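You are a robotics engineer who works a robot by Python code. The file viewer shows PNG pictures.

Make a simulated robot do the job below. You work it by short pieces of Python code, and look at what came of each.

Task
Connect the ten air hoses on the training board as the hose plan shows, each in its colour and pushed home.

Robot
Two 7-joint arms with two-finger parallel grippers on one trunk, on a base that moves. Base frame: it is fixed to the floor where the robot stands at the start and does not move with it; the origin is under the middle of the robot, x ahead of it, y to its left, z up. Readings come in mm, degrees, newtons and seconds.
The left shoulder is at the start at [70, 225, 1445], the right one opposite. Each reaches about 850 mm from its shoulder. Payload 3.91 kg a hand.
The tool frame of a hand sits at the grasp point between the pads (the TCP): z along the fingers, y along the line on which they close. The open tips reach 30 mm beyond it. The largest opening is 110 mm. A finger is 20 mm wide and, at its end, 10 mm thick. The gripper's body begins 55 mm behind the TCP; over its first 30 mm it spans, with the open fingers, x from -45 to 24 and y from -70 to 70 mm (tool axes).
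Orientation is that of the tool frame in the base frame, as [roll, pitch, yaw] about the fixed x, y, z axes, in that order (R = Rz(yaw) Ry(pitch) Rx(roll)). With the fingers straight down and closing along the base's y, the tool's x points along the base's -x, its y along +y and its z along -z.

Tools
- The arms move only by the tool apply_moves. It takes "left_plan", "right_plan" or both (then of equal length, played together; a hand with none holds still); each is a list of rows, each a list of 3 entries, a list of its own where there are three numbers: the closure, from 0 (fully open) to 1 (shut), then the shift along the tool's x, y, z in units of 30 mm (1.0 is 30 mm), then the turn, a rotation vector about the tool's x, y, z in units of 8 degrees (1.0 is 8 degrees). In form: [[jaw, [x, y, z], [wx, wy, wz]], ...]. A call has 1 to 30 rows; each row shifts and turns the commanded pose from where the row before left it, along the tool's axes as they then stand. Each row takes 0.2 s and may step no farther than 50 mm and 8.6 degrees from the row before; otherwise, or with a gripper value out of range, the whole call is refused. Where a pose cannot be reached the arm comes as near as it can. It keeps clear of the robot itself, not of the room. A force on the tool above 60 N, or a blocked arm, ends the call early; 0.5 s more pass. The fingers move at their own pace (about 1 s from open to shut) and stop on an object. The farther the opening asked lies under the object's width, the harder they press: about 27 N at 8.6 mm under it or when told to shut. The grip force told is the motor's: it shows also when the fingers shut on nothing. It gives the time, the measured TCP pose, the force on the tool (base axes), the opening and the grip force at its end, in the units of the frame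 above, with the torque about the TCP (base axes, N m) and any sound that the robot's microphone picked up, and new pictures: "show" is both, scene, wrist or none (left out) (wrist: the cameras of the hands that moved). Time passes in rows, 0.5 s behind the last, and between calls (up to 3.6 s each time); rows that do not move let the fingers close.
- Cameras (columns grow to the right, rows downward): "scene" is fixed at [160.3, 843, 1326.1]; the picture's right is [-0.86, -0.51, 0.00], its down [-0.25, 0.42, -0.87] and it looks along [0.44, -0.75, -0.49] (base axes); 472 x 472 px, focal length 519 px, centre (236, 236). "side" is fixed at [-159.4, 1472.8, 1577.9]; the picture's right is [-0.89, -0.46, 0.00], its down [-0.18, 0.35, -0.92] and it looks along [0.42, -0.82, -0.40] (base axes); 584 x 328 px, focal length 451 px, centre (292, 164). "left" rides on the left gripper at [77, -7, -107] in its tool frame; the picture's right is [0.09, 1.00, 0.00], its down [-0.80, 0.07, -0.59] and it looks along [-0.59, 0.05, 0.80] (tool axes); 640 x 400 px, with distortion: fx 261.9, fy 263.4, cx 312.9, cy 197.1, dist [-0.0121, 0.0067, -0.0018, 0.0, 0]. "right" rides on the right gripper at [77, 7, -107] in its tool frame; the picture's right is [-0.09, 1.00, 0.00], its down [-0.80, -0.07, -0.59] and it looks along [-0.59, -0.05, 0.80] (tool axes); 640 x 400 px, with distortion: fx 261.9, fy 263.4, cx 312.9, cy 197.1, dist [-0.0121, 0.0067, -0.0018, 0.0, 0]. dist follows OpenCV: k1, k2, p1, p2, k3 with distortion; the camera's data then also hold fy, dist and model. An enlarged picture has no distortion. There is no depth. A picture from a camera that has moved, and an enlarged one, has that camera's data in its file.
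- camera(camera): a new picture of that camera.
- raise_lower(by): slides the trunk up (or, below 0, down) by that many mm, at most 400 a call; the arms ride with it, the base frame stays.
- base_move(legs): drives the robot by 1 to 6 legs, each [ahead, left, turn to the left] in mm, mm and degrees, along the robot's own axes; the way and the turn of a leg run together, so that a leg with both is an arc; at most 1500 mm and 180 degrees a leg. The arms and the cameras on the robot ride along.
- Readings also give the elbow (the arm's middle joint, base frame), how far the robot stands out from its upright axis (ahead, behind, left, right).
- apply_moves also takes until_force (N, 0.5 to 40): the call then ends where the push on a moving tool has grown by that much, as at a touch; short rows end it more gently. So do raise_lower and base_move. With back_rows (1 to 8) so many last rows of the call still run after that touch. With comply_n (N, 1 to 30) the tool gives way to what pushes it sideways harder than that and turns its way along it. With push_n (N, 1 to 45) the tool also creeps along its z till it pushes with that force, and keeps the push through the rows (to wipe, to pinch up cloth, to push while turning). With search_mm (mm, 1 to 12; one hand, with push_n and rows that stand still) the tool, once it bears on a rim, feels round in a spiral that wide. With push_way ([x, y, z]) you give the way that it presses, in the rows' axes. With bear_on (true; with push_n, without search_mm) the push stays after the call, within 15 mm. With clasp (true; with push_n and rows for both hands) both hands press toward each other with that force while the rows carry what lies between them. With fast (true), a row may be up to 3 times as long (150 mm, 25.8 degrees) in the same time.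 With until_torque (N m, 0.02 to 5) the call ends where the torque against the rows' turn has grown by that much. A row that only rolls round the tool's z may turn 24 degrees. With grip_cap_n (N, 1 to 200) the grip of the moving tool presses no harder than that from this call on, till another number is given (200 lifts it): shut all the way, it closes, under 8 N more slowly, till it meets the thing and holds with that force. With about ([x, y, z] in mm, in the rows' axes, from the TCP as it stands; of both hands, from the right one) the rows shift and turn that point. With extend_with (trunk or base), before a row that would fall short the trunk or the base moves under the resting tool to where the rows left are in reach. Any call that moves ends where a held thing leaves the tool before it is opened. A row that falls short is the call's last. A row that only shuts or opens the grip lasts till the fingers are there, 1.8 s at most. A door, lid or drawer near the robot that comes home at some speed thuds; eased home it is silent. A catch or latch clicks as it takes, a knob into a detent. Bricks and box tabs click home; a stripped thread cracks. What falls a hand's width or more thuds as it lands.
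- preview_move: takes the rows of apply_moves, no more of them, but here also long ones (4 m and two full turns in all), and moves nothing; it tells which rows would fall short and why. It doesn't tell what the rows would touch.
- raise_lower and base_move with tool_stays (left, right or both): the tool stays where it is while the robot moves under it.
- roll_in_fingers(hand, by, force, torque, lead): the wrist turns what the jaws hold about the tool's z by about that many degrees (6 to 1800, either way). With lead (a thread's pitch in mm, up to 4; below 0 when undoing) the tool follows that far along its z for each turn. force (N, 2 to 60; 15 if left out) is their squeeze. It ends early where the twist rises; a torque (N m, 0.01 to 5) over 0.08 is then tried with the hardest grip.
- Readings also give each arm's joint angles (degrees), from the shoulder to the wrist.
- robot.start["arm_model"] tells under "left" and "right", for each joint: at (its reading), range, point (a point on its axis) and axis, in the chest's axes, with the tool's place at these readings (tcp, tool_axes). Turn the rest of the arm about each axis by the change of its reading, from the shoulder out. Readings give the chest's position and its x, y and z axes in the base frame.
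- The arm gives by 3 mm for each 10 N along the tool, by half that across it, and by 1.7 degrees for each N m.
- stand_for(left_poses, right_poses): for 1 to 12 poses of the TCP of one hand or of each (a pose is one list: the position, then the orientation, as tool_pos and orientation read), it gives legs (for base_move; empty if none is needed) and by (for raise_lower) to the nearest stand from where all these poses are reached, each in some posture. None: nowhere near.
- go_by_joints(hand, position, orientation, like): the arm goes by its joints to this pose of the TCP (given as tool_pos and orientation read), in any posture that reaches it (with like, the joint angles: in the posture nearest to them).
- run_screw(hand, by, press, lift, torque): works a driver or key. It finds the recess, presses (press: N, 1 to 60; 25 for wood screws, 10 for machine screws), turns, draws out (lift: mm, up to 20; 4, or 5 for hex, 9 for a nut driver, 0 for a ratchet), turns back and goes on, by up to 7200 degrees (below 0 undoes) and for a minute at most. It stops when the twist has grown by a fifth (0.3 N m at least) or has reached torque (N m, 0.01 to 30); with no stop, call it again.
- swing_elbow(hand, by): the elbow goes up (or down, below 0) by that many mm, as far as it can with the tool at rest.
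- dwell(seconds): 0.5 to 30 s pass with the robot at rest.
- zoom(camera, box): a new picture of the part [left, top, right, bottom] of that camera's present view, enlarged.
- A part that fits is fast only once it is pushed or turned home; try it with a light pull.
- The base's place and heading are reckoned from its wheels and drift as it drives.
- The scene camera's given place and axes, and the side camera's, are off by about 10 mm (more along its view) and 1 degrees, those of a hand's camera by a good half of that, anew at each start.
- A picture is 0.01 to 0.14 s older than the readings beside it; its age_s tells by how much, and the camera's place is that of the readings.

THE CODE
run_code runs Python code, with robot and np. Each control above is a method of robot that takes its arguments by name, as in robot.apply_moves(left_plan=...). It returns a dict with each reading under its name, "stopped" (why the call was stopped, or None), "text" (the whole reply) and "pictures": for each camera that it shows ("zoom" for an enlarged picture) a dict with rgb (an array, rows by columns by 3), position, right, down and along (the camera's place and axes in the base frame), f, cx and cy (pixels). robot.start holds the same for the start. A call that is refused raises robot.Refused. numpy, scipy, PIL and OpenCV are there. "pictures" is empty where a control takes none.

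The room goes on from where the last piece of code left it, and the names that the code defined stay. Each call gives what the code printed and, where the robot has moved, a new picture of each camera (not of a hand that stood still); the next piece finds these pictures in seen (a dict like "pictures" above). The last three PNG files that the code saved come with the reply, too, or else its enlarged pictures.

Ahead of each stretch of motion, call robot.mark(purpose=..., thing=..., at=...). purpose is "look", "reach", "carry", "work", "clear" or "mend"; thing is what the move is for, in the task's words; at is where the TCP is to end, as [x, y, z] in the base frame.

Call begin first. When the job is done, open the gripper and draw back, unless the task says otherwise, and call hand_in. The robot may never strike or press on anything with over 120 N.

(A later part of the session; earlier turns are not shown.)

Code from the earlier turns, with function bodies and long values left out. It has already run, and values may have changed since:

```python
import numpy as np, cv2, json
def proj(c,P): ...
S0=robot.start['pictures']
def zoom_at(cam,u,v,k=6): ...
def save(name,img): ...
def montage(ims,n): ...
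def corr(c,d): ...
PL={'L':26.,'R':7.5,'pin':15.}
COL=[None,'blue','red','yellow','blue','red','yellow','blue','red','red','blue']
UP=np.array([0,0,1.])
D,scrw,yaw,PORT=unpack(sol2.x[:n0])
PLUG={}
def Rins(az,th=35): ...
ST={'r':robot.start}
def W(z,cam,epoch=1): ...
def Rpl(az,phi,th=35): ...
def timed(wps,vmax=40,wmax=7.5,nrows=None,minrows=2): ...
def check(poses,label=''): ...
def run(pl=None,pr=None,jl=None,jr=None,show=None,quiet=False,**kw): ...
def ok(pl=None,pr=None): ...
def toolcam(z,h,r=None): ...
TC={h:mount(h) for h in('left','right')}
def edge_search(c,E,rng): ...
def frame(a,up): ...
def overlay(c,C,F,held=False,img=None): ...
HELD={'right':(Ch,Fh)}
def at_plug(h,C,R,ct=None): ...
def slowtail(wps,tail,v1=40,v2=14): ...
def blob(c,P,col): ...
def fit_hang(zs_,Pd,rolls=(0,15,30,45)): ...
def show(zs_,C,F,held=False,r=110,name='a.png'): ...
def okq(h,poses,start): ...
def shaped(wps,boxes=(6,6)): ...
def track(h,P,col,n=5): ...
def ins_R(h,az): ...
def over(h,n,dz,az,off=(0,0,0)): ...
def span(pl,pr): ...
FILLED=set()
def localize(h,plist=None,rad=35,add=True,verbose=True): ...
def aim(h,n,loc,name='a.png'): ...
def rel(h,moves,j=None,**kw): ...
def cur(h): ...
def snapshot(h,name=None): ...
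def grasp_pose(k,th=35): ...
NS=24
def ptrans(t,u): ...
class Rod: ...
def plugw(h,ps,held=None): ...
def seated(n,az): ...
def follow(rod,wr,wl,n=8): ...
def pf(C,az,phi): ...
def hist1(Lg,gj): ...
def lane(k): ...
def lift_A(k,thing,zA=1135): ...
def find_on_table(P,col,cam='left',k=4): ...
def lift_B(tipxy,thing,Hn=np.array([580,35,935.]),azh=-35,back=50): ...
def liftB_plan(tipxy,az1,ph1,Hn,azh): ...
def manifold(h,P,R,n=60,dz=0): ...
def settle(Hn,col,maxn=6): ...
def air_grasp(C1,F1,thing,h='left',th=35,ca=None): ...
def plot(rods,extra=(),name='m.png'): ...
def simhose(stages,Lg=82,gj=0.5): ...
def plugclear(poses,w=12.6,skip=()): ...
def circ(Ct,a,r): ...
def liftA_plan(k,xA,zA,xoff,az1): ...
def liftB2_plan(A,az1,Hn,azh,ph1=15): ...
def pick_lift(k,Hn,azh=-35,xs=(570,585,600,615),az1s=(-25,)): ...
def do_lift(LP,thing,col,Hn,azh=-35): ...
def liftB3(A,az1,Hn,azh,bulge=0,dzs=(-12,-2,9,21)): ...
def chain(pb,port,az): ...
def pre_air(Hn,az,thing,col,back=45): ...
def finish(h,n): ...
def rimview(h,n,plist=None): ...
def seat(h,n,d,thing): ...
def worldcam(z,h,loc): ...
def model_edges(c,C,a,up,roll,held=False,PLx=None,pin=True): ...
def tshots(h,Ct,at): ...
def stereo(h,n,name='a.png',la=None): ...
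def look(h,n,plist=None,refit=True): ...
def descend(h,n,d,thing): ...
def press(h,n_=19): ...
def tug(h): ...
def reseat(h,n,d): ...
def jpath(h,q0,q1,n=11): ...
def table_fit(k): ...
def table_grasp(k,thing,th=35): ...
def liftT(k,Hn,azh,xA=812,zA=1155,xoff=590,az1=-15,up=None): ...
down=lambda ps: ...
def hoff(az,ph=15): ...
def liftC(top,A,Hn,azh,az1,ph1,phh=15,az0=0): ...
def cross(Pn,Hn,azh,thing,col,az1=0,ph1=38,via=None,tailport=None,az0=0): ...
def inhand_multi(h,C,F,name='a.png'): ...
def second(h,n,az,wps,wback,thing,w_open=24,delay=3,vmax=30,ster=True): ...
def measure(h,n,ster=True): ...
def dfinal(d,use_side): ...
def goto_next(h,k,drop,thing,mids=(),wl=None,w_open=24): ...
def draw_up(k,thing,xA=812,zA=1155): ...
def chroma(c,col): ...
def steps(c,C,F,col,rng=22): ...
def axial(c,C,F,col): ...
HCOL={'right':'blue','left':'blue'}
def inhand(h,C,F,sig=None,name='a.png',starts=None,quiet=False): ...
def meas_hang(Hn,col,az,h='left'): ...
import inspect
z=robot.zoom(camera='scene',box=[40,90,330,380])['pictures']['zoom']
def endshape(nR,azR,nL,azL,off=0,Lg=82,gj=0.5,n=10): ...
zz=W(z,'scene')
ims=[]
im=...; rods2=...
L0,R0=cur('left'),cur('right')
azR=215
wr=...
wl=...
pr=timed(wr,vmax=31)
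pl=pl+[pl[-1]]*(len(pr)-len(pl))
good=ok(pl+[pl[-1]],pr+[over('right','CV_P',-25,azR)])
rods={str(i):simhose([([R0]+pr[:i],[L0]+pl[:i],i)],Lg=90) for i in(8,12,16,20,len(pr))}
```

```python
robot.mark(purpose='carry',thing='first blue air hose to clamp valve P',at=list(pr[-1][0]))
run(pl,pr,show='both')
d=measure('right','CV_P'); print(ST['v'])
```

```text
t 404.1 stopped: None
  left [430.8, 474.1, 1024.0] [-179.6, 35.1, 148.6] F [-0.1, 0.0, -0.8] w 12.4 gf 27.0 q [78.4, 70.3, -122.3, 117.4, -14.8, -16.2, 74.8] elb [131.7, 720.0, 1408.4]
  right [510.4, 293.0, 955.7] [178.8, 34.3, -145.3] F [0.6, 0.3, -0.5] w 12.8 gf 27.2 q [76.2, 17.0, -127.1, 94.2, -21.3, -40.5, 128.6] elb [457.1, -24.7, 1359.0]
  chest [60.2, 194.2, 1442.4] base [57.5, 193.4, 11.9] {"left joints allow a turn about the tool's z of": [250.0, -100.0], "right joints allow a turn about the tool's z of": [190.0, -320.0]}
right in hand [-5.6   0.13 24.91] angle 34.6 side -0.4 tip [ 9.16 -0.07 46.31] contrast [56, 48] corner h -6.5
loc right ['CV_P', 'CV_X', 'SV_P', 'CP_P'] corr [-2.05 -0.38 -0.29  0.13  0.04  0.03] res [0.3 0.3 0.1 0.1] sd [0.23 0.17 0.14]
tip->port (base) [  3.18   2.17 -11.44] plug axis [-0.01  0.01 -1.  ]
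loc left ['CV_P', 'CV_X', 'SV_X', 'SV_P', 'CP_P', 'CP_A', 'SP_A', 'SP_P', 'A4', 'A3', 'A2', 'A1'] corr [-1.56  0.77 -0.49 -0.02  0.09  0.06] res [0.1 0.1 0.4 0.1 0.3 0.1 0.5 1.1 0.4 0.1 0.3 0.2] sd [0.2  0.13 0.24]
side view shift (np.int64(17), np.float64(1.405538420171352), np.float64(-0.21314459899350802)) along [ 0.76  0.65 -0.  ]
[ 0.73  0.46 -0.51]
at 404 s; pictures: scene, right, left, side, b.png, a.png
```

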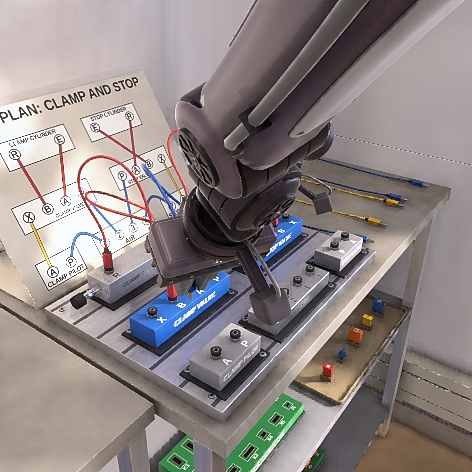

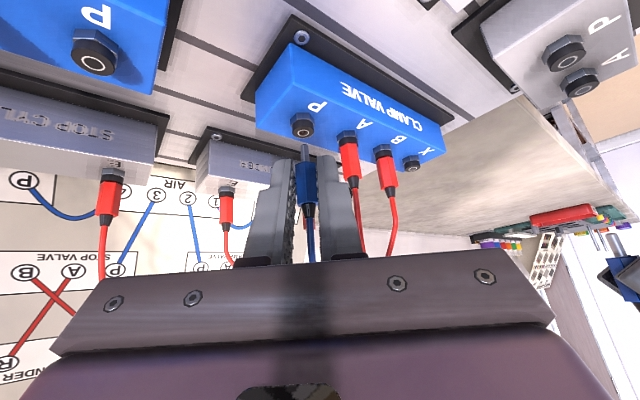

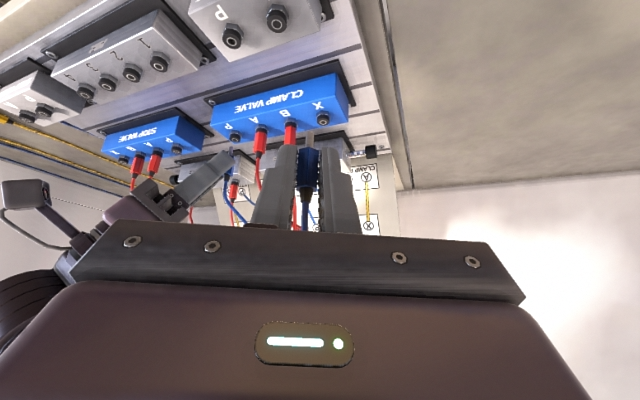

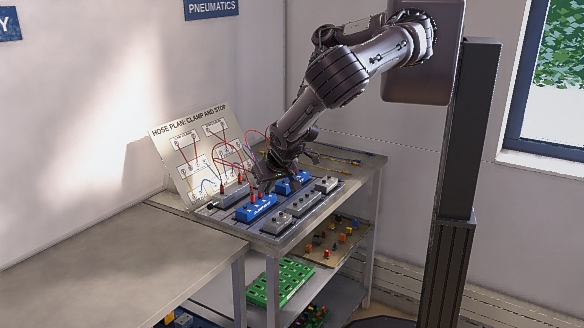

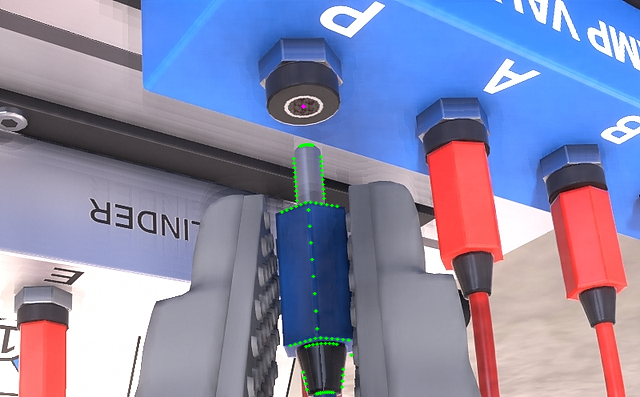

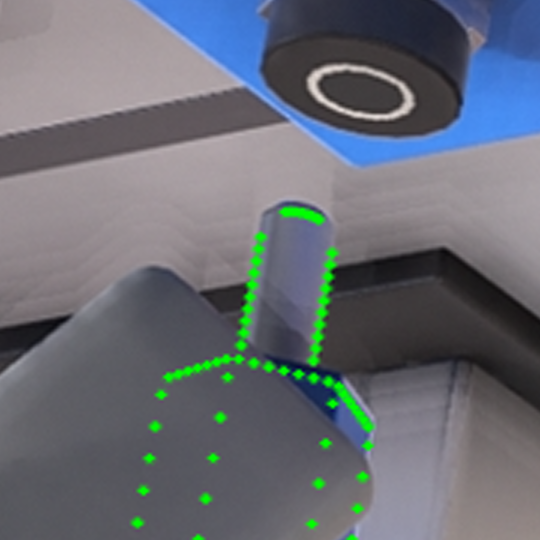

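```python
h='right'; C0,F0=HELD[h]; c0=corr({**S0[h],**TC[h]},D[h]); c=toolcam(zoom_at(h,*proj(c0,C0+F0[:,0]*1.5),k=4.5),h); vv=C0-c['position']; vv/=np.linalg.norm(vv)
for l in(19.7,19.9,20.0,20.1):
    PL['lbe']=l; Cx,q=axial(c,C0,F0,'blue'); print(l,Cx,(Cx-C0)@vv)
PL['lbe']=20.0
def dfinal(d,use_side,k=0.0):
    v=ST['v']
    if use_side and ST['st']: sh,sdir=ST['st']; ks=-sh/(v@sdir); print('side view says',round(ks,2)); k=0.85*ks+0.15*k
    return d+k*v
dd=dfinal(d,True,-1.3); print(dd)
seat('right','CV_P',dd,'first blue air hose into clamp valve P')
```

```text
19.7 [-5.66  0.12 25.  ] 0.1075353759536771
19.9 [-6.09  0.07 25.8 ] 1.0151910919212666
20.0 [-6.31  0.04 26.2 ] 1.469000619988652
20.1 [-6.52  0.01 26.61] 1.9228487322212626
side view says -1.65
[  2.02   1.44 -10.62]
t 405.7 stop stopped in row 5 ( depth ~1.3 F [0.3, -0.8, -0.2]
ON THE RIM
right in hand [-6.35  0.01 26.25] angle 34.6 side -0.5 tip [ 8.41 -0.2  47.65] contrast [58, 47] corner h -5.1
loc right ['CV_X', 'CP_P'] corr [-1.72 -1.81 -0.24 -0.05  0.09 -0.02] res [0.3 0.2] sd [0.38 0.44 0.47]
tip->port (base) [-0.04 -0.78  1.13] plug axis [ 0. -0. -1.]
at 406 s; pictures: scene, right, side, a.png
```

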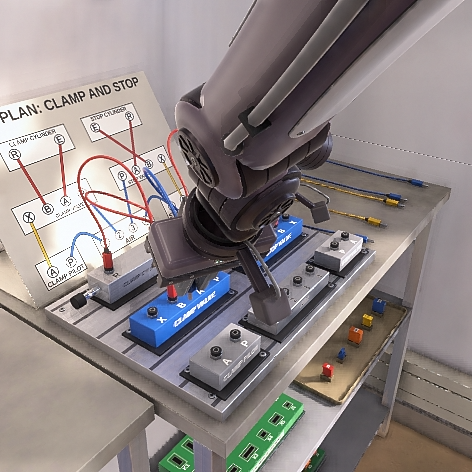

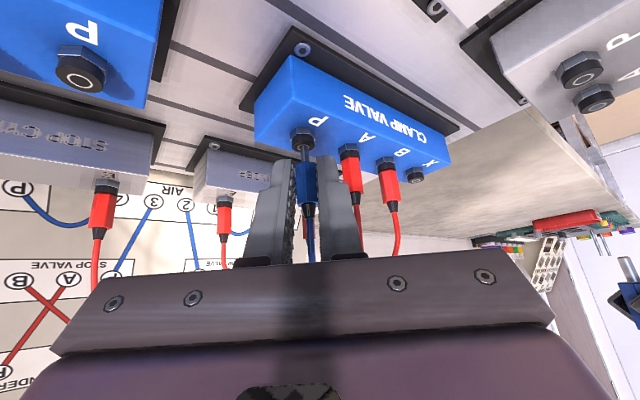

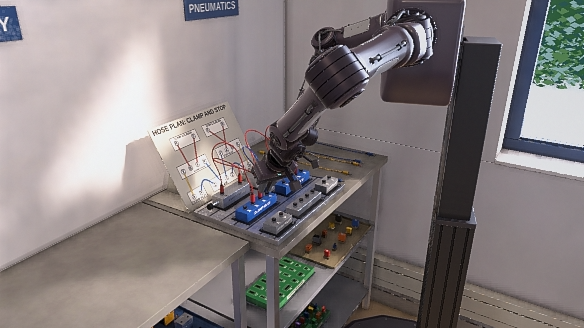

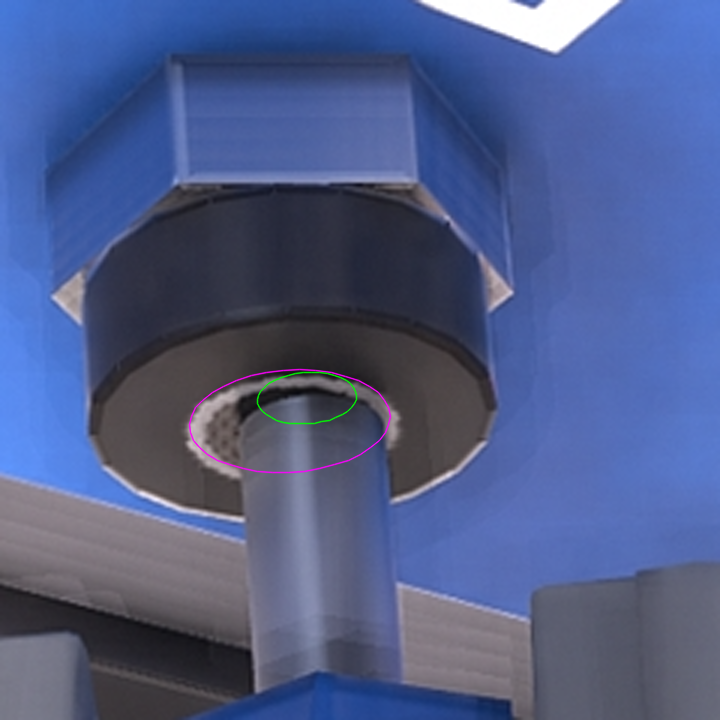

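```python
reseat('right','CV_P',np.array([0.42,-0.62,1.0]))
```

```text
t 407.0 stop: stopped in row 4 (right hand): the force on the tool changed by as much as was asked; the commanded pose now lies on the row's line, as far along as the tool got | moved [0.39 0.15 0.21] turn [-0.12  0.03 -0.08] F [0.0, -0.5, -0.6] T [-0.01, 0.01, -0.03] w 12.8 {'stopped in row 4 (right hand)': "the force on the tool changed by as much as was asked; the commanded pose now lies on the row's line, as far along as the tool got"}
depth 0.8
right in hand [-6.31  0.03 26.19] angle 34.6 side -0.5 tip [ 8.46 -0.17 47.6 ] contrast [59, 46] corner h -5.2
loc right ['CV_X', 'CP_P'] corr [-1.81 -1.75 -0.29 -0.05  0.07 -0.01] res [0.3 0.1] sd [0.38 0.43 0.47]
tip->port (base) [-0.29 -0.86  0.97] plug axis [ 0. -0. -1.]
at 407 s; pictures: scene, side, a.png
```

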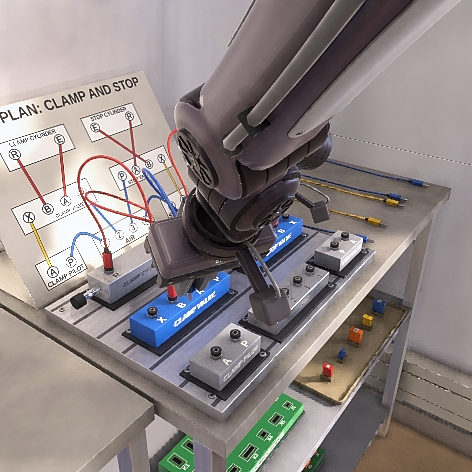

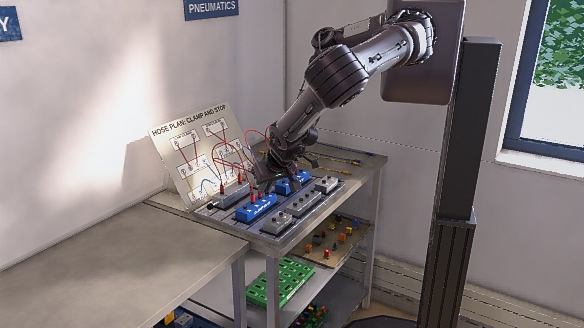

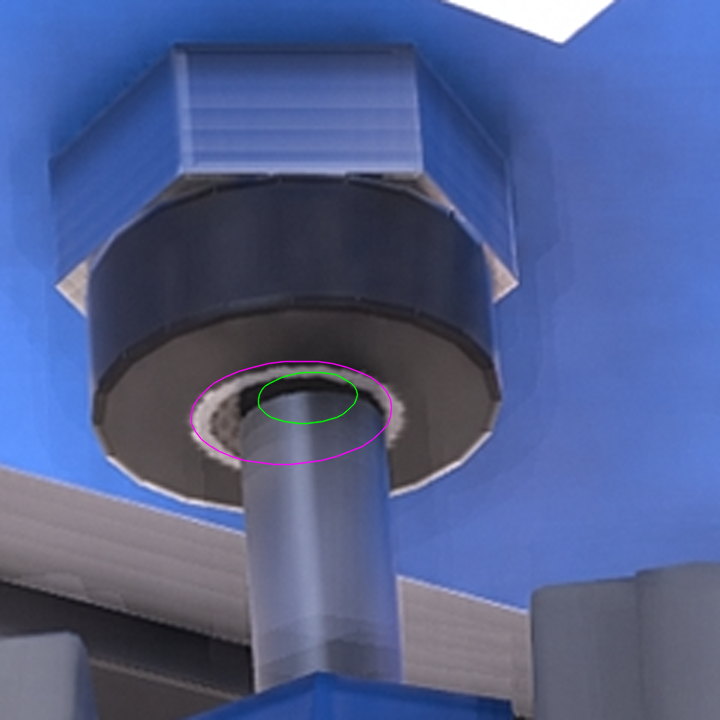

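```python
print(cur('right')[0])
r=rel('right',[[0,0,0]]*3,push_n=19,push_way=[0,0,-1],search_mm=2); print(r['text'][:900])
save('a.png',snapshot('right'))
```

```text
[511.68 297.29 943.79]
t 410.1 stop: stopped in row 3 (right hand): it sank and bears again, or is held from two sides; the commanded pose is now the measured one | moved [ -0.84  -2.54 -12.76] turn [ 1.19 -1.53 -0.31] F [-0.7, -0.9, 2.9] T [-0.03, 0.02, 0.02] w 12.8 {'left_mean force': [0.04, -0.12, -0.23], 'right_mean force': [-0.96, -1.02, 7.18], 'the right tool went since the first touch': [-0.9, -0.5, -9.3], 'heard': 'snap', 'stopped in row 3 (right hand)': 'it sank and bears again, or is held from two sides; the commanded pose is now the measured one'}
t: 410.1
left_tool_pos: [430.0, 474.8, 1023.2]
left_orientation: [-179.6, 35.1, 148.6]
left_force: [0.0, -0.1, 0.5]
left_mean force: [0.04, -0.12, -0.23]
left_ft_torque: [0.01, 0.03, 0.0]
left_gripper_width: 12.4
left_gripper_force: 27.1
left_joint angles: [78.2, 70.0, -122.4, 117.1, -14.6, -16.1, 74.8]
left_elbow: [134.2, 722.2, 1410.6]
right_tool_pos: [511.4, 294.5, 931.4]
right_orientation: [179.7, 36.7, -145.2]
right_force: [-0.7, -0.9, 2.9]
right_mean force: [-0.96, -1.02, 7.18]
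right_ft_torque: [-0.03, 0.02, 0.02]
right_gripper_width: 12.8
right_gripper_force: 27.6
right_joint angles: [72.1, 15.3, -129.2, 89.7, -14.5, -42.3, 124.3]
right_elbow: [452.3, -21.9, 1342.8]
right joints allow a turn about the tool's z of: [180.0, -320.0]
the right tool went since the first touch: [-0.9, -0.5, -9.3]
trunk travel left (down, up): [-939.0, 1.0]
robot x, y, heading: [57.5, 193.4, 11.9]
stands
at 410 s; pictures: scene, right, side, a.png
```

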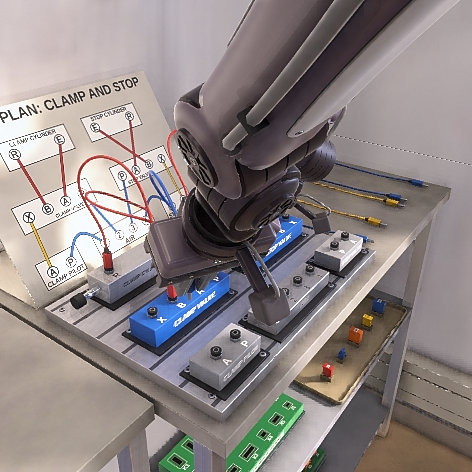

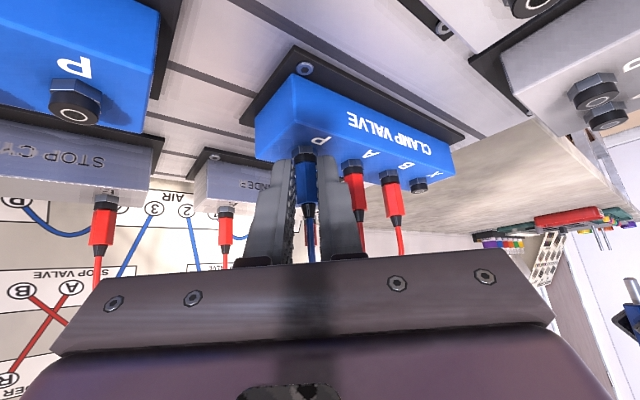

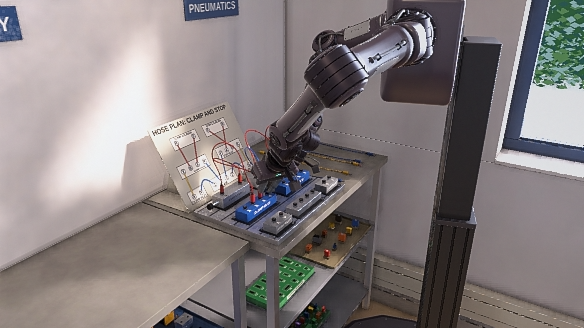

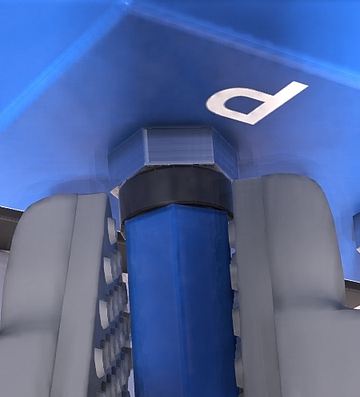

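```python
h='right'; ims=[snapshot(h)]; z0=cur(h)[0][2]; r=tug(h); ims.append(snapshot(h)); print(r['_tug'],cur(h)[0][2]-z0); save('a.png',montage(ims,2))
if r['_tug']: FILLED.add('CV_P')
```

```text
t 410.9 stop: None | moved [ 0.38  0.03 -0.17] turn [-0.12  0.26  0.05] F [-2.0, -0.4, -3.6] T [-0.03, 0.15, 0.05] w 12.8 {}
True -0.16621567227775813
at 411 s; pictures: scene, side, a.png
```

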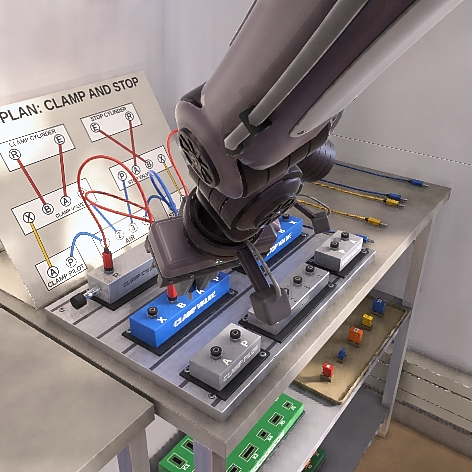

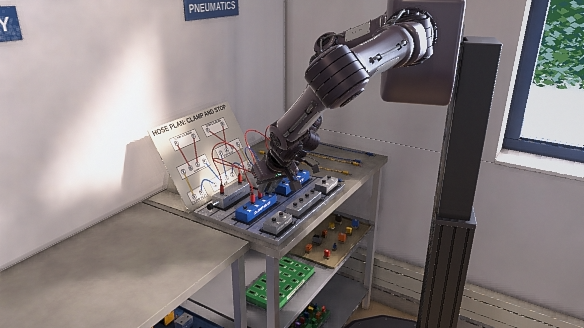

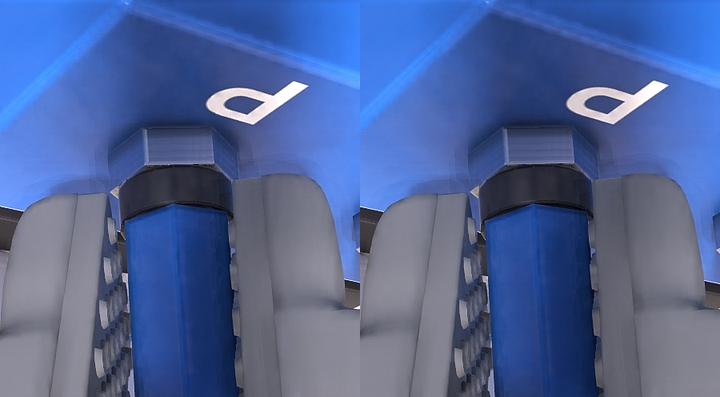

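```python
def seat(h,n,d,thing):
    dep=descend(h,n,d,thing)
    if dep>6: return finish(h,n)
    print('ON THE RIM'); ST['d']=rimview(h,n); return False
def feel_in(h,n,w=2):
    r=rel(h,[[0,0,0]]*3,push_n=19,push_way=[0,0,-1],search_mm=w); ims=[snapshot(h)]; done=False
    if r.get('heard'):
        z0=cur(h)[0][2]; r=tug(h); ims.append(snapshot(h)); done=r['_tug'] and cur(h)[0][2]-z0<3
    save('a.png',montage(ims,len(ims))); print('SEATED' if done else 'NOT CONFIRMED',n)
    if done: FILLED.add(n)
    return done
d=second('left','A2',180,[over('left','A2',85,165,off=(0,70,0)),over('left','A2',42,178,off=(-2,8,0))],[(np.array([440,200,1030.]),Rins(228)),(np.array([425,90,1050.]),Rins(242))],'first blue air hose to AIR 2',delay=5,vmax=24)
```

```text
left 17 rows; clearance {'table': (80, 16), 'board': (64, 16), 'blocks': (38, 16), 'plan': (318, 16), 'wallR': (618, 16), 'wallB': (486, 4)}
right 17 rows; clearance {'table': (62, 0), 'board': (46, 0), 'blocks': (12, 0), 'plan': (203, 0), 'wallR': (338, 16), 'wallB': (378, 0)}
(np.float64(100.4), 'CV_P', 17) (np.float64(16.4), 'CV_P', 0) (np.float64(100.2), 'CV_P', 0)
t 416.8 stopped: None
  left [393.6, 284.3, 949.1] [179.8, 34.9, 179.5] F [0.1, 0.2, -0.2] w 12.4 gf 27.1 q [53.4, 29.7, -116.6, 108.8, -5.1, -68.0, 108.0] elb [257.4, 601.9, 1277.4]
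  right [425.2, 89.4, 1050.6] [179.9, 35.3, -117.9] F [0.3, -0.2, 1.4] w 25.4 gf 0.0 q [74.4, 80.3, -122.0, 131.8, -14.8, -20.5, 63.8] elb [288.6, -290.4, 1414.4]
  chest [60.2, 192.8, 1443.8] base [57.5, 193.4, 11.9] {"left joints allow a turn about the tool's z of": [360.0, -190.0], "right joints allow a turn about the tool's z of": [110.0, -240.0]}
left in hand [-3.81 -0.06 25.02] angle 35.0 side 0.0 tip [11.11 -0.05 46.31] contrast [121, 31] corner h -7.9
loc left ['SV_X', 'SV_P', 'CP_P', 'CP_A', 'SP_P', 'A4', 'A3', 'A2', 'A1'] corr [-1.8  -0.17 -0.04  0.03 -0.    0.03] res [0.6 0.5 0.4 0.1 0.5 0.3 0.3 0.2 0.2] sd [0.1  0.11 0.08]
tip->port (base) [  0.58   0.06 -11.55] plug axis [-0.  0. -1.]
loc right ['SV_X', 'SV_P', 'CP_A', 'A4', 'A3', 'A2'] corr [-1.08 -0.64 -1.05  0.14  0.08  0.03] res [0.3 0.2 0.2 0.3 0.3 0.1] sd [0.43 0.2  0.31]
side view shift (np.int64(12), np.float64(0.4876171178968447), np.float64(-0.2074104139271475)) along [-0.99  0.17  0.  ]
at 417 s; pictures: scene, right, left, side, b.png, a.png
```

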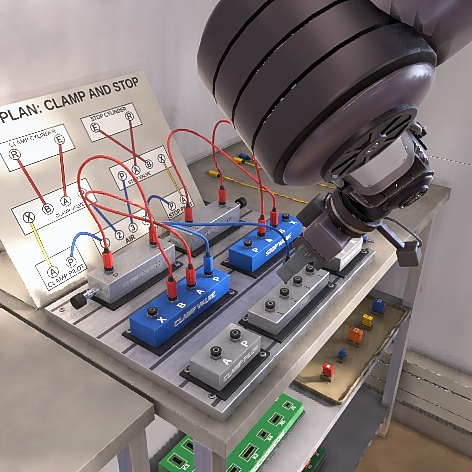

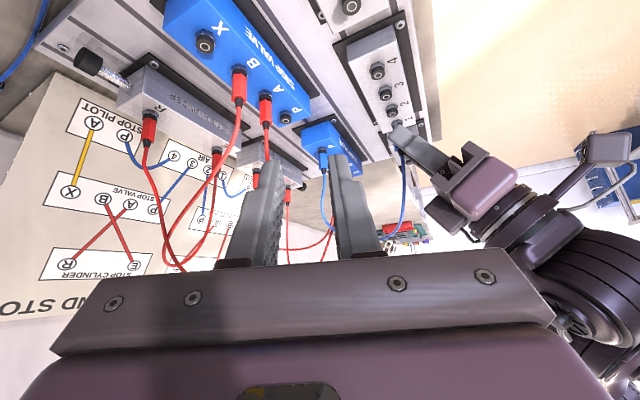

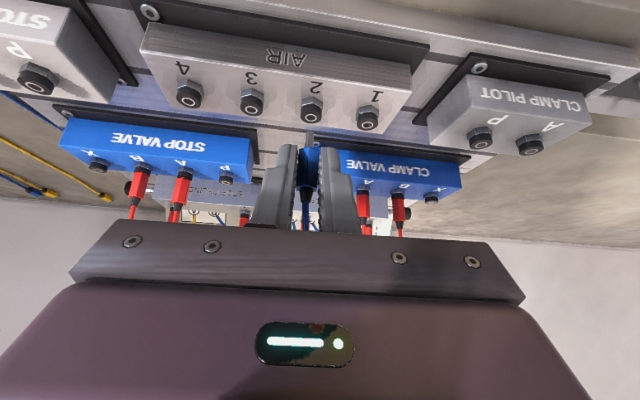

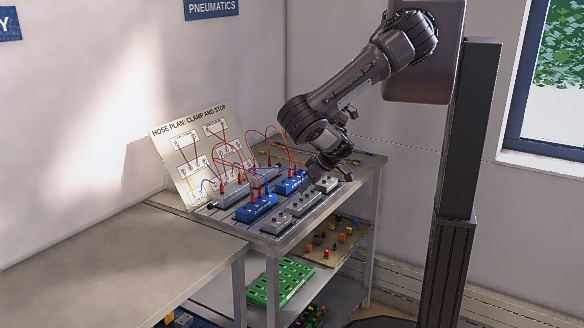

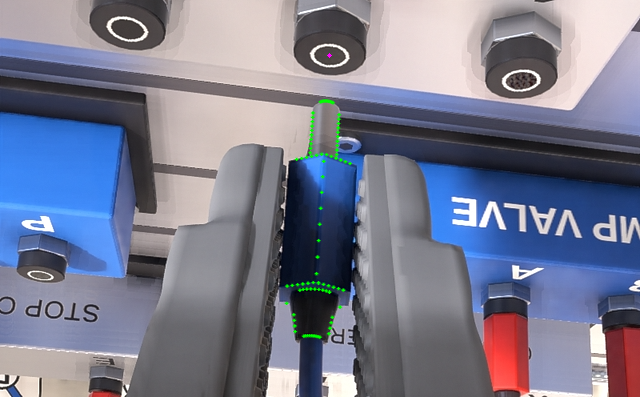

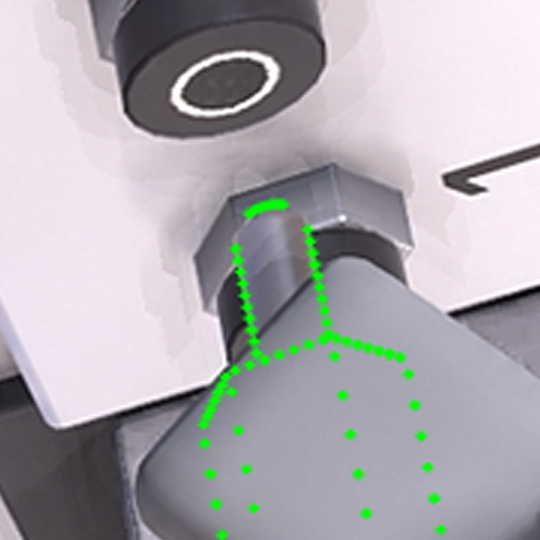

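```python
dd=dfinal(d,True,0.0); print(dd)
seat('left','A2',dd,'first blue air hose into AIR 2')
```

```text
side view says 0.59
[  1.     0.07 -11.82]
t 418.6 stop stopped in row 6 ( depth ~8.2 F [0.7, -0.6, -3.9]
t 419.8 stop: None | moved [-0.13 -0.16 -6.01] turn [-0.01 -0.64  0.65] F [-1.2, 3.9, 18.6] T [0.21, -0.18, 0.05] w 12.4 {'left_mean force': [-1.41, 3.54, 11.77], 'right_mean force': [0.02, -0.25, -0.12], 'heard': 'snap'}
t 420.5 stop: None | moved [0.25 0.13 0.54] turn [0.01 0.58 0.06] F [-0.7, 0.8, -4.5] T [0.04, 0.06, 0.07] w 12.4 {}
SEATED A2
at 421 s; pictures: scene, left, side, a.png
```

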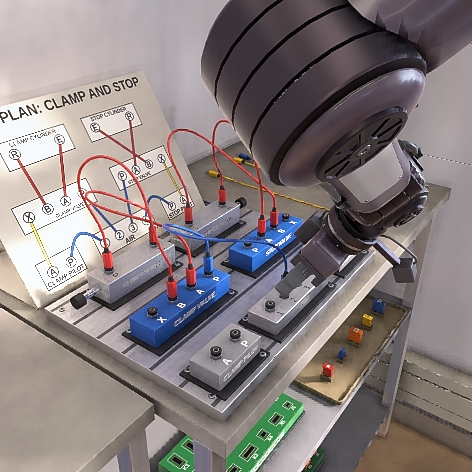

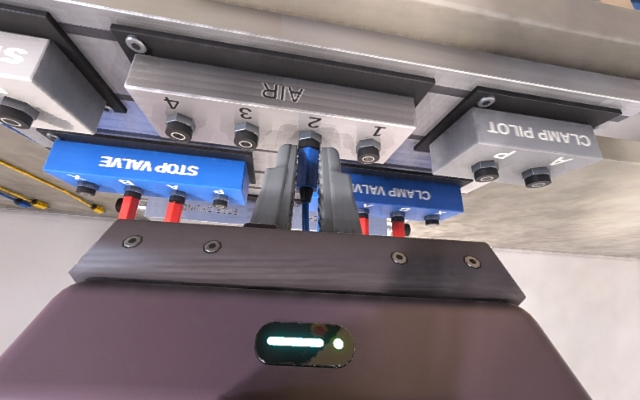

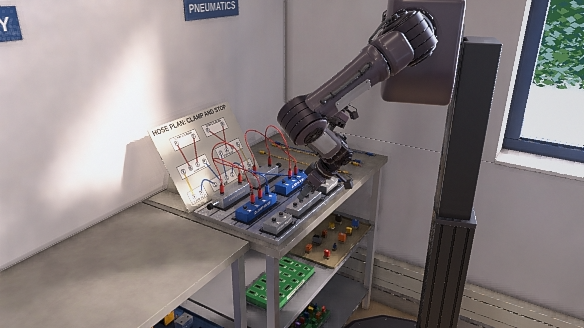

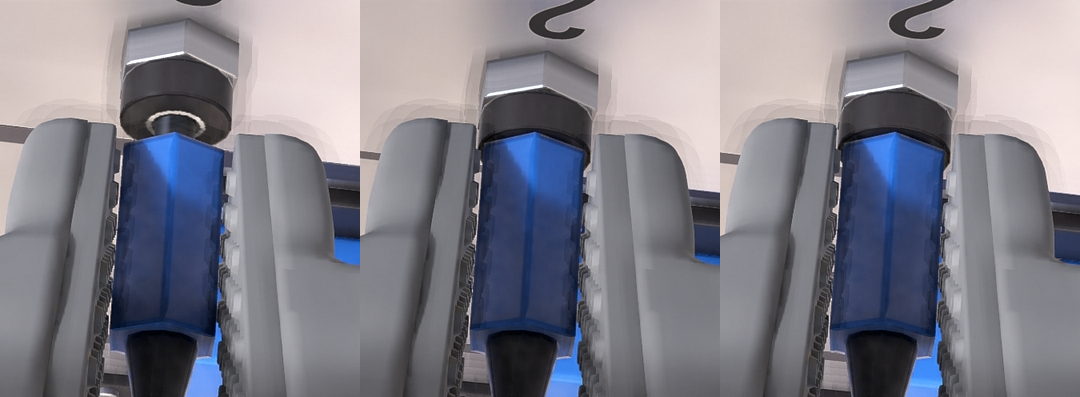

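```python
print({k:(np.round(v[0],1),round(float(np.degrees(v[1])),1)) for k,v in PLUG.items() if k[0] in('H1','H3','H6','H7','H10',1,3,6,7,10)},COL)
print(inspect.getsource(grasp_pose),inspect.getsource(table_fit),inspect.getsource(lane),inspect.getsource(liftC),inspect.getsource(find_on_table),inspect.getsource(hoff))
```

```text
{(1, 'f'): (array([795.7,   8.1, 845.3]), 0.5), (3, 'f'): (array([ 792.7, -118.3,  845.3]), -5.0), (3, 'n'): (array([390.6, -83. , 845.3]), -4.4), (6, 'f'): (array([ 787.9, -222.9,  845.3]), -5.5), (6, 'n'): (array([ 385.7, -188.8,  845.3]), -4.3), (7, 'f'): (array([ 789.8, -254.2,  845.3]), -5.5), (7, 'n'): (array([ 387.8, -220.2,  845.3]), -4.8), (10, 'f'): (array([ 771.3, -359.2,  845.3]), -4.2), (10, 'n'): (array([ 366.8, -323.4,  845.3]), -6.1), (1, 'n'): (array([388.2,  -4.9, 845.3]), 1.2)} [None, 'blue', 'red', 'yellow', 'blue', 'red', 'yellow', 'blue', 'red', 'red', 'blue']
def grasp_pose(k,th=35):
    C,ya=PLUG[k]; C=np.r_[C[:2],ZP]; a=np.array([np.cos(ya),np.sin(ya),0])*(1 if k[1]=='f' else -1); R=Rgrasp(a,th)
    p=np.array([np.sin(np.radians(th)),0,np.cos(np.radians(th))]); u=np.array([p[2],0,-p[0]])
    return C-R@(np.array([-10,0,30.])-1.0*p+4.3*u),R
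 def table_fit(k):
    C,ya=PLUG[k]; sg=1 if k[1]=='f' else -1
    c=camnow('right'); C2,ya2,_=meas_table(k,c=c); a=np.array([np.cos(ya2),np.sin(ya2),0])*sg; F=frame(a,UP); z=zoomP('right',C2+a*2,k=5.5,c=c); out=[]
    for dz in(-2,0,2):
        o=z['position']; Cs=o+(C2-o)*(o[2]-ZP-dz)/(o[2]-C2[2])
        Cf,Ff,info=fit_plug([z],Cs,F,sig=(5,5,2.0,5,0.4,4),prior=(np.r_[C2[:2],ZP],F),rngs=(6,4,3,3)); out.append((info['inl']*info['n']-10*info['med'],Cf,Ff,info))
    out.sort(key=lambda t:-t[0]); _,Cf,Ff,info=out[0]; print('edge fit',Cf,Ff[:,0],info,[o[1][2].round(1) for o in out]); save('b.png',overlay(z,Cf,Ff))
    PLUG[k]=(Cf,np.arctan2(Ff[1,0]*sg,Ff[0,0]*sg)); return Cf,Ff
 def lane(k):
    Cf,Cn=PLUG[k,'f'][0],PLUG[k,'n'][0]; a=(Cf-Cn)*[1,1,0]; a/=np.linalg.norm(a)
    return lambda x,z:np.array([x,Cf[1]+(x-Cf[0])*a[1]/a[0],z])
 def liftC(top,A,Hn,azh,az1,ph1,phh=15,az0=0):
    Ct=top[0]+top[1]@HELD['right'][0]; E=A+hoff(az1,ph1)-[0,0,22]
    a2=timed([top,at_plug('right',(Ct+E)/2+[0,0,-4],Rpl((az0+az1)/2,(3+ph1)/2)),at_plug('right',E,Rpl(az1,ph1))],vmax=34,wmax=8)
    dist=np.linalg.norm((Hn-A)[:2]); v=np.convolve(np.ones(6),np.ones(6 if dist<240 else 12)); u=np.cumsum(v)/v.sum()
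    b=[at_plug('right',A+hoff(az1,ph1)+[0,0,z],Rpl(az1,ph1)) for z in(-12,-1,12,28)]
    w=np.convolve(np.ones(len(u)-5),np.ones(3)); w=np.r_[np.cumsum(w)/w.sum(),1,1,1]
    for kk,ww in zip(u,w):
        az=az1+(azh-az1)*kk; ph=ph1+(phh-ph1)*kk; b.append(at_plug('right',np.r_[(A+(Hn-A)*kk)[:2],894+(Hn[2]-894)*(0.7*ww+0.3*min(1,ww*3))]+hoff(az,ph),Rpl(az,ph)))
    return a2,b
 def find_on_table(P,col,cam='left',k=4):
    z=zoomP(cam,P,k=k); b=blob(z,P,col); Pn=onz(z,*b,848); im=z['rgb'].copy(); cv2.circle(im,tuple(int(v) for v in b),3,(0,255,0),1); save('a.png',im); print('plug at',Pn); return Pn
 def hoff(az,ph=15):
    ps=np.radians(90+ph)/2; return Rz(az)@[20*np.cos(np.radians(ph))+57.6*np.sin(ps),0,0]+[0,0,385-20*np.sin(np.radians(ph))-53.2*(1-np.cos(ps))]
at 421 s; pictures: none, as the robot has not moved
```

```python
g=goto_next('left',7,110,'second blue air hose',mids=[(np.array([560,-80,1070.]),Rpl(285,58)),(np.array([700,-205,1040.]),Rpl(335,18))],wl=[(np.array([365,260,1060.]),Rins(168)),(np.array([425,215,1200.]),Rins(152))])
print(g)
if g: Cf,Ff=table_fit((7,'f'))
```

```text
L 23 rows; clearance {'table': (54, 0), 'board': (38, 0), 'blocks': (12, 0), 'plan': (304, 0), 'wallR': (561, 16), 'wallB': (468, 16)}
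R 23 rows; clearance {'table': (163, 22), 'board': (166, 0), 'blocks': (136, 0), 'plan': (211, 15), 'wallR': (119, 22), 'wallB': (105, 22)}
(np.float64(117.1), 'SV_B', 0) (np.float64(8.1), 'A2', 0) gap 235
t 427.6 stopped: None
  left [422.6, 217.1, 1203.5] [-180.0, 35.1, 151.9] F [-0.6, 0.7, 0.4] w 39.9 gf 0.0 q [90.0, 21.0, -92.6, 129.7, -73.3, -34.2, 154.0] elb [344.4, 571.7, 1445.1]
  right [750.2, -250.9, 1026.0] [-179.9, -55.1, -5.5] F [-1.1, 0.2, 0.1] w 25.4 gf 0.1 q [74.2, 68.2, -125.8, 69.8, 10.3, -14.4, -67.0] elb [340.4, -253.7, 1398.4]
  chest [61.4, 190.8, 1443.7] base [57.5, 193.4, 11.9] {"left joints allow a turn about the tool's z of": [350.0, -20.0], "right joints allow a turn about the tool's z of": [360.0, -110.0]}
t 429.6 stopped: None
  left [424.6, 216.6, 1092.6] [-180.0, 35.1, 151.9] F [0.1, 0.0, 0.4] w 39.9 gf 0.0 q [90.7, 21.1, -93.2, 129.8, -72.5, -33.9, 153.9] elb [339.7, 571.5, 1335.7]
  right [748.6, -252.6, 918.5] [-179.8, -55.2, -5.6] F [-0.6, 0.4, -1.2] w 25.4 gf 0.1 q [73.4, 68.5, -124.4, 69.8, 9.9, -14.3, -67.5] elb [341.0, -254.9, 1287.5]
  chest [60.4, 190.9, 1333.5] base [57.5, 193.4, 11.9] {}
True
(7, 'f') was [ 789.83 -254.19  845.3 ] -5.5 now [ 791.52 -255.85  845.3 ] -9.9 rms 1.01
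edge fit [ 791.65 -255.88  844.87] [ 0.98 -0.17 -0.  ] {'n': 114, 'inl': 0.73, 'med': 0.63, 'sd': array([0.34, 0.11, 0.79, 0.87, 0.36, 0.2 ])} [np.float64(844.9), np.float64(845.0), np.float64(844.9)]
at 430 s; pictures: scene, right, left, side, b.png
```

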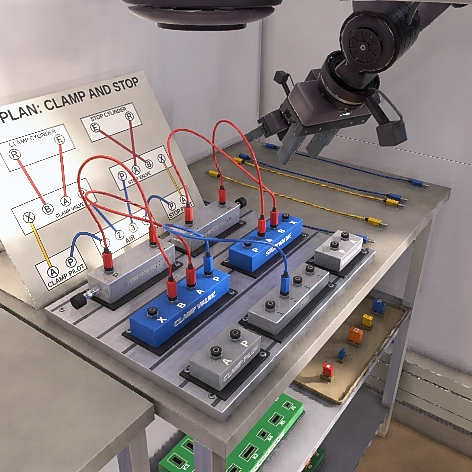

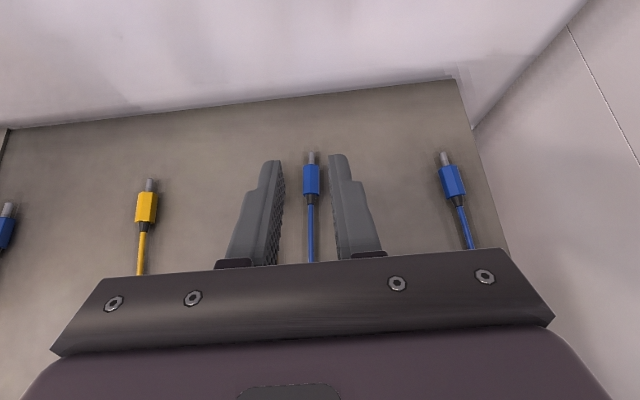

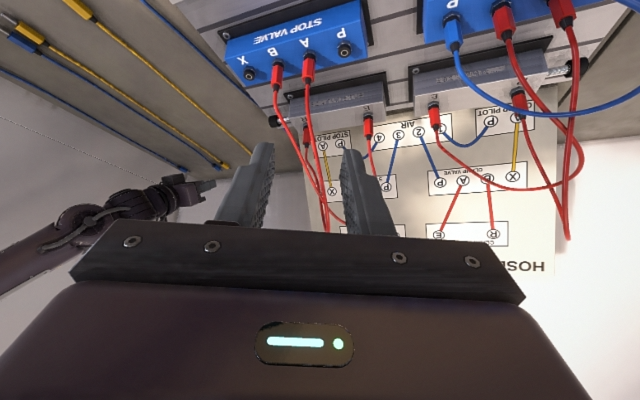

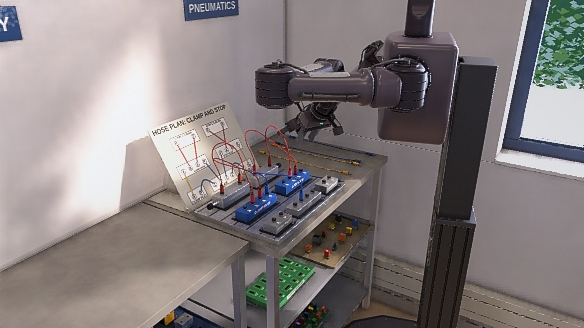

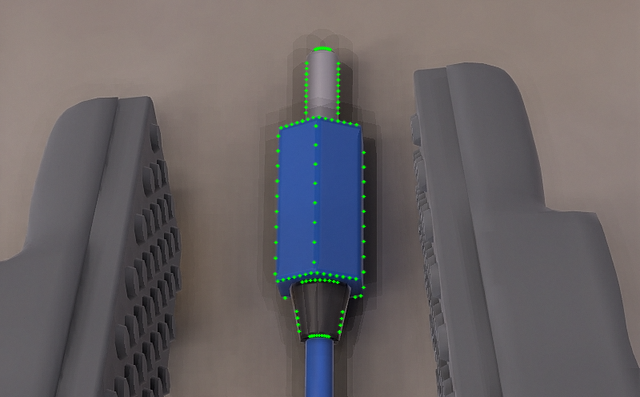

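```python
HCOL.update(right='blue',left='blue')
table_grasp((7,'f'),'second blue air hose')
```

```text
(7, 'f') was [ 791.65 -255.88  844.87] -10.0 now [ 791.52 -255.86  845.3 ] -9.9 rms 0.96
edge fit [ 791.67 -255.89  844.84] [ 0.98 -0.17 -0.  ] {'n': 113, 'inl': 0.71, 'med': 0.61, 'sd': array([0.34, 0.11, 0.79, 0.87, 0.36, 0.2 ])} [np.float64(844.8), np.float64(844.8), np.float64(844.8)]
height 844.9215651670968 845.2990173586129
 7 rows; clearance {'table': (1, 5), 'board': (196, 5), 'blocks': (253, 6), 'plan': (216, 5), 'wallR': (119, 0), 'wallB': (80, 5)}
t 432.3 stopped: None
  left [423.8, 215.1, 1092.5] [-180.0, 35.1, 151.9] F [-0.8, 0.2, 0.2] w 39.9 gf 0.0 q [90.7, 20.9, -93.2, 129.7, -72.7, -34.0, 154.1] elb [340.6, 571.3, 1335.9]
  right [773.1, -252.3, 865.8] [180.0, -55.0, -9.9] F [0.8, 0.3, 0.2] w 12.6 gf 27.1 q [63.5, 55.9, -121.5, 52.7, 10.3, -14.5, -58.3] elb [371.7, -214.8, 1243.6]
  chest [60.9, 191.2, 1333.5] base [57.5, 193.4, 11.9] {"right joints allow a turn about the tool's z of": [360.0, -130.0]}
right in hand [-7.37 -0.03 26.51] angle 35.0 side -0.1 tip [ 7.55 -0.05 47.8 ] contrast [67, 32] corner h -4.2
world [ 790.99 -255.19  844.41] corner h -4.2 a 1.4
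at 432 s; pictures: scene, right, side, b.png, a.png
```

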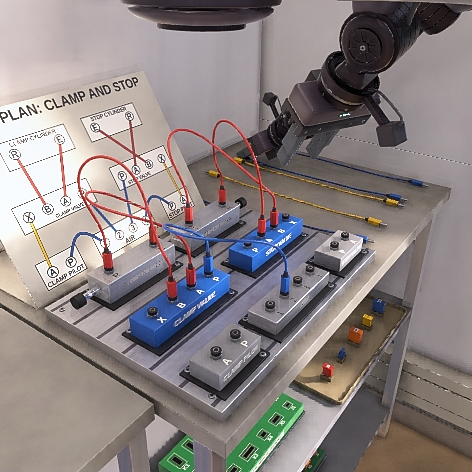

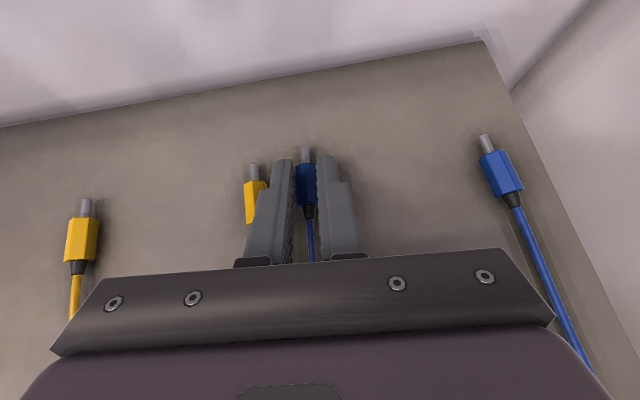

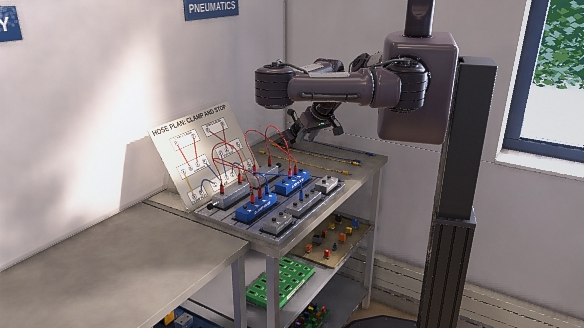

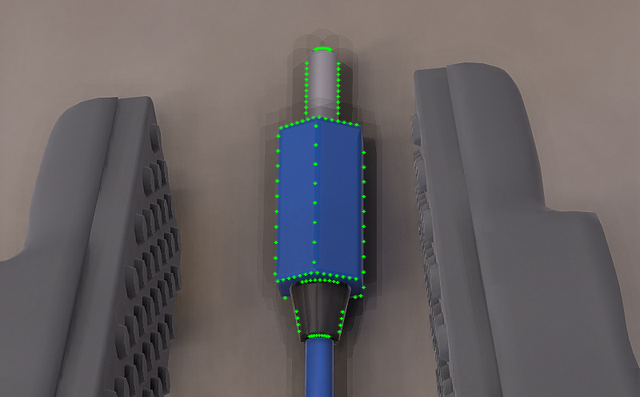

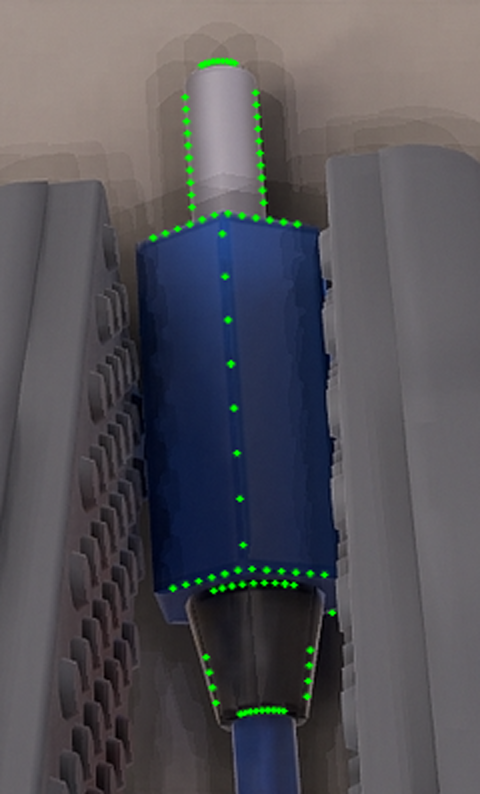

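```python
Pn=draw_up(7,'second blue air hose')
```

```text
8 rows; clearance {'table': (14, 0), 'board': (197, 0), 'blocks': (255, 0), 'plan': (216, 0), 'wallR': (123, 7), 'wallB': (58, 7)}
t 436.5 stopped: None
  left [423.8, 214.5, 1202.8] [-179.9, 34.9, 151.8] F [-0.4, 1.2, 0.1] w 39.9 gf 0.0 q [90.0, 21.1, -93.3, 129.6, -72.5, -34.6, 153.6] elb [340.9, 574.1, 1447.0]
  right [796.2, -253.6, 1176.0] [179.4, -51.7, -9.5] F [0.4, 0.0, -0.9] w 12.6 gf 26.9 q [91.9, 75.0, -112.5, 76.8, -21.8, -15.8, -70.8] elb [322.1, -272.0, 1441.0]
  chest [62.2, 189.8, 1445.1] base [57.5, 193.4, 11.9] {}
plug at [ 638.34 -230.16  848.  ]
at 437 s; pictures: scene, right, left, side, a.png
```

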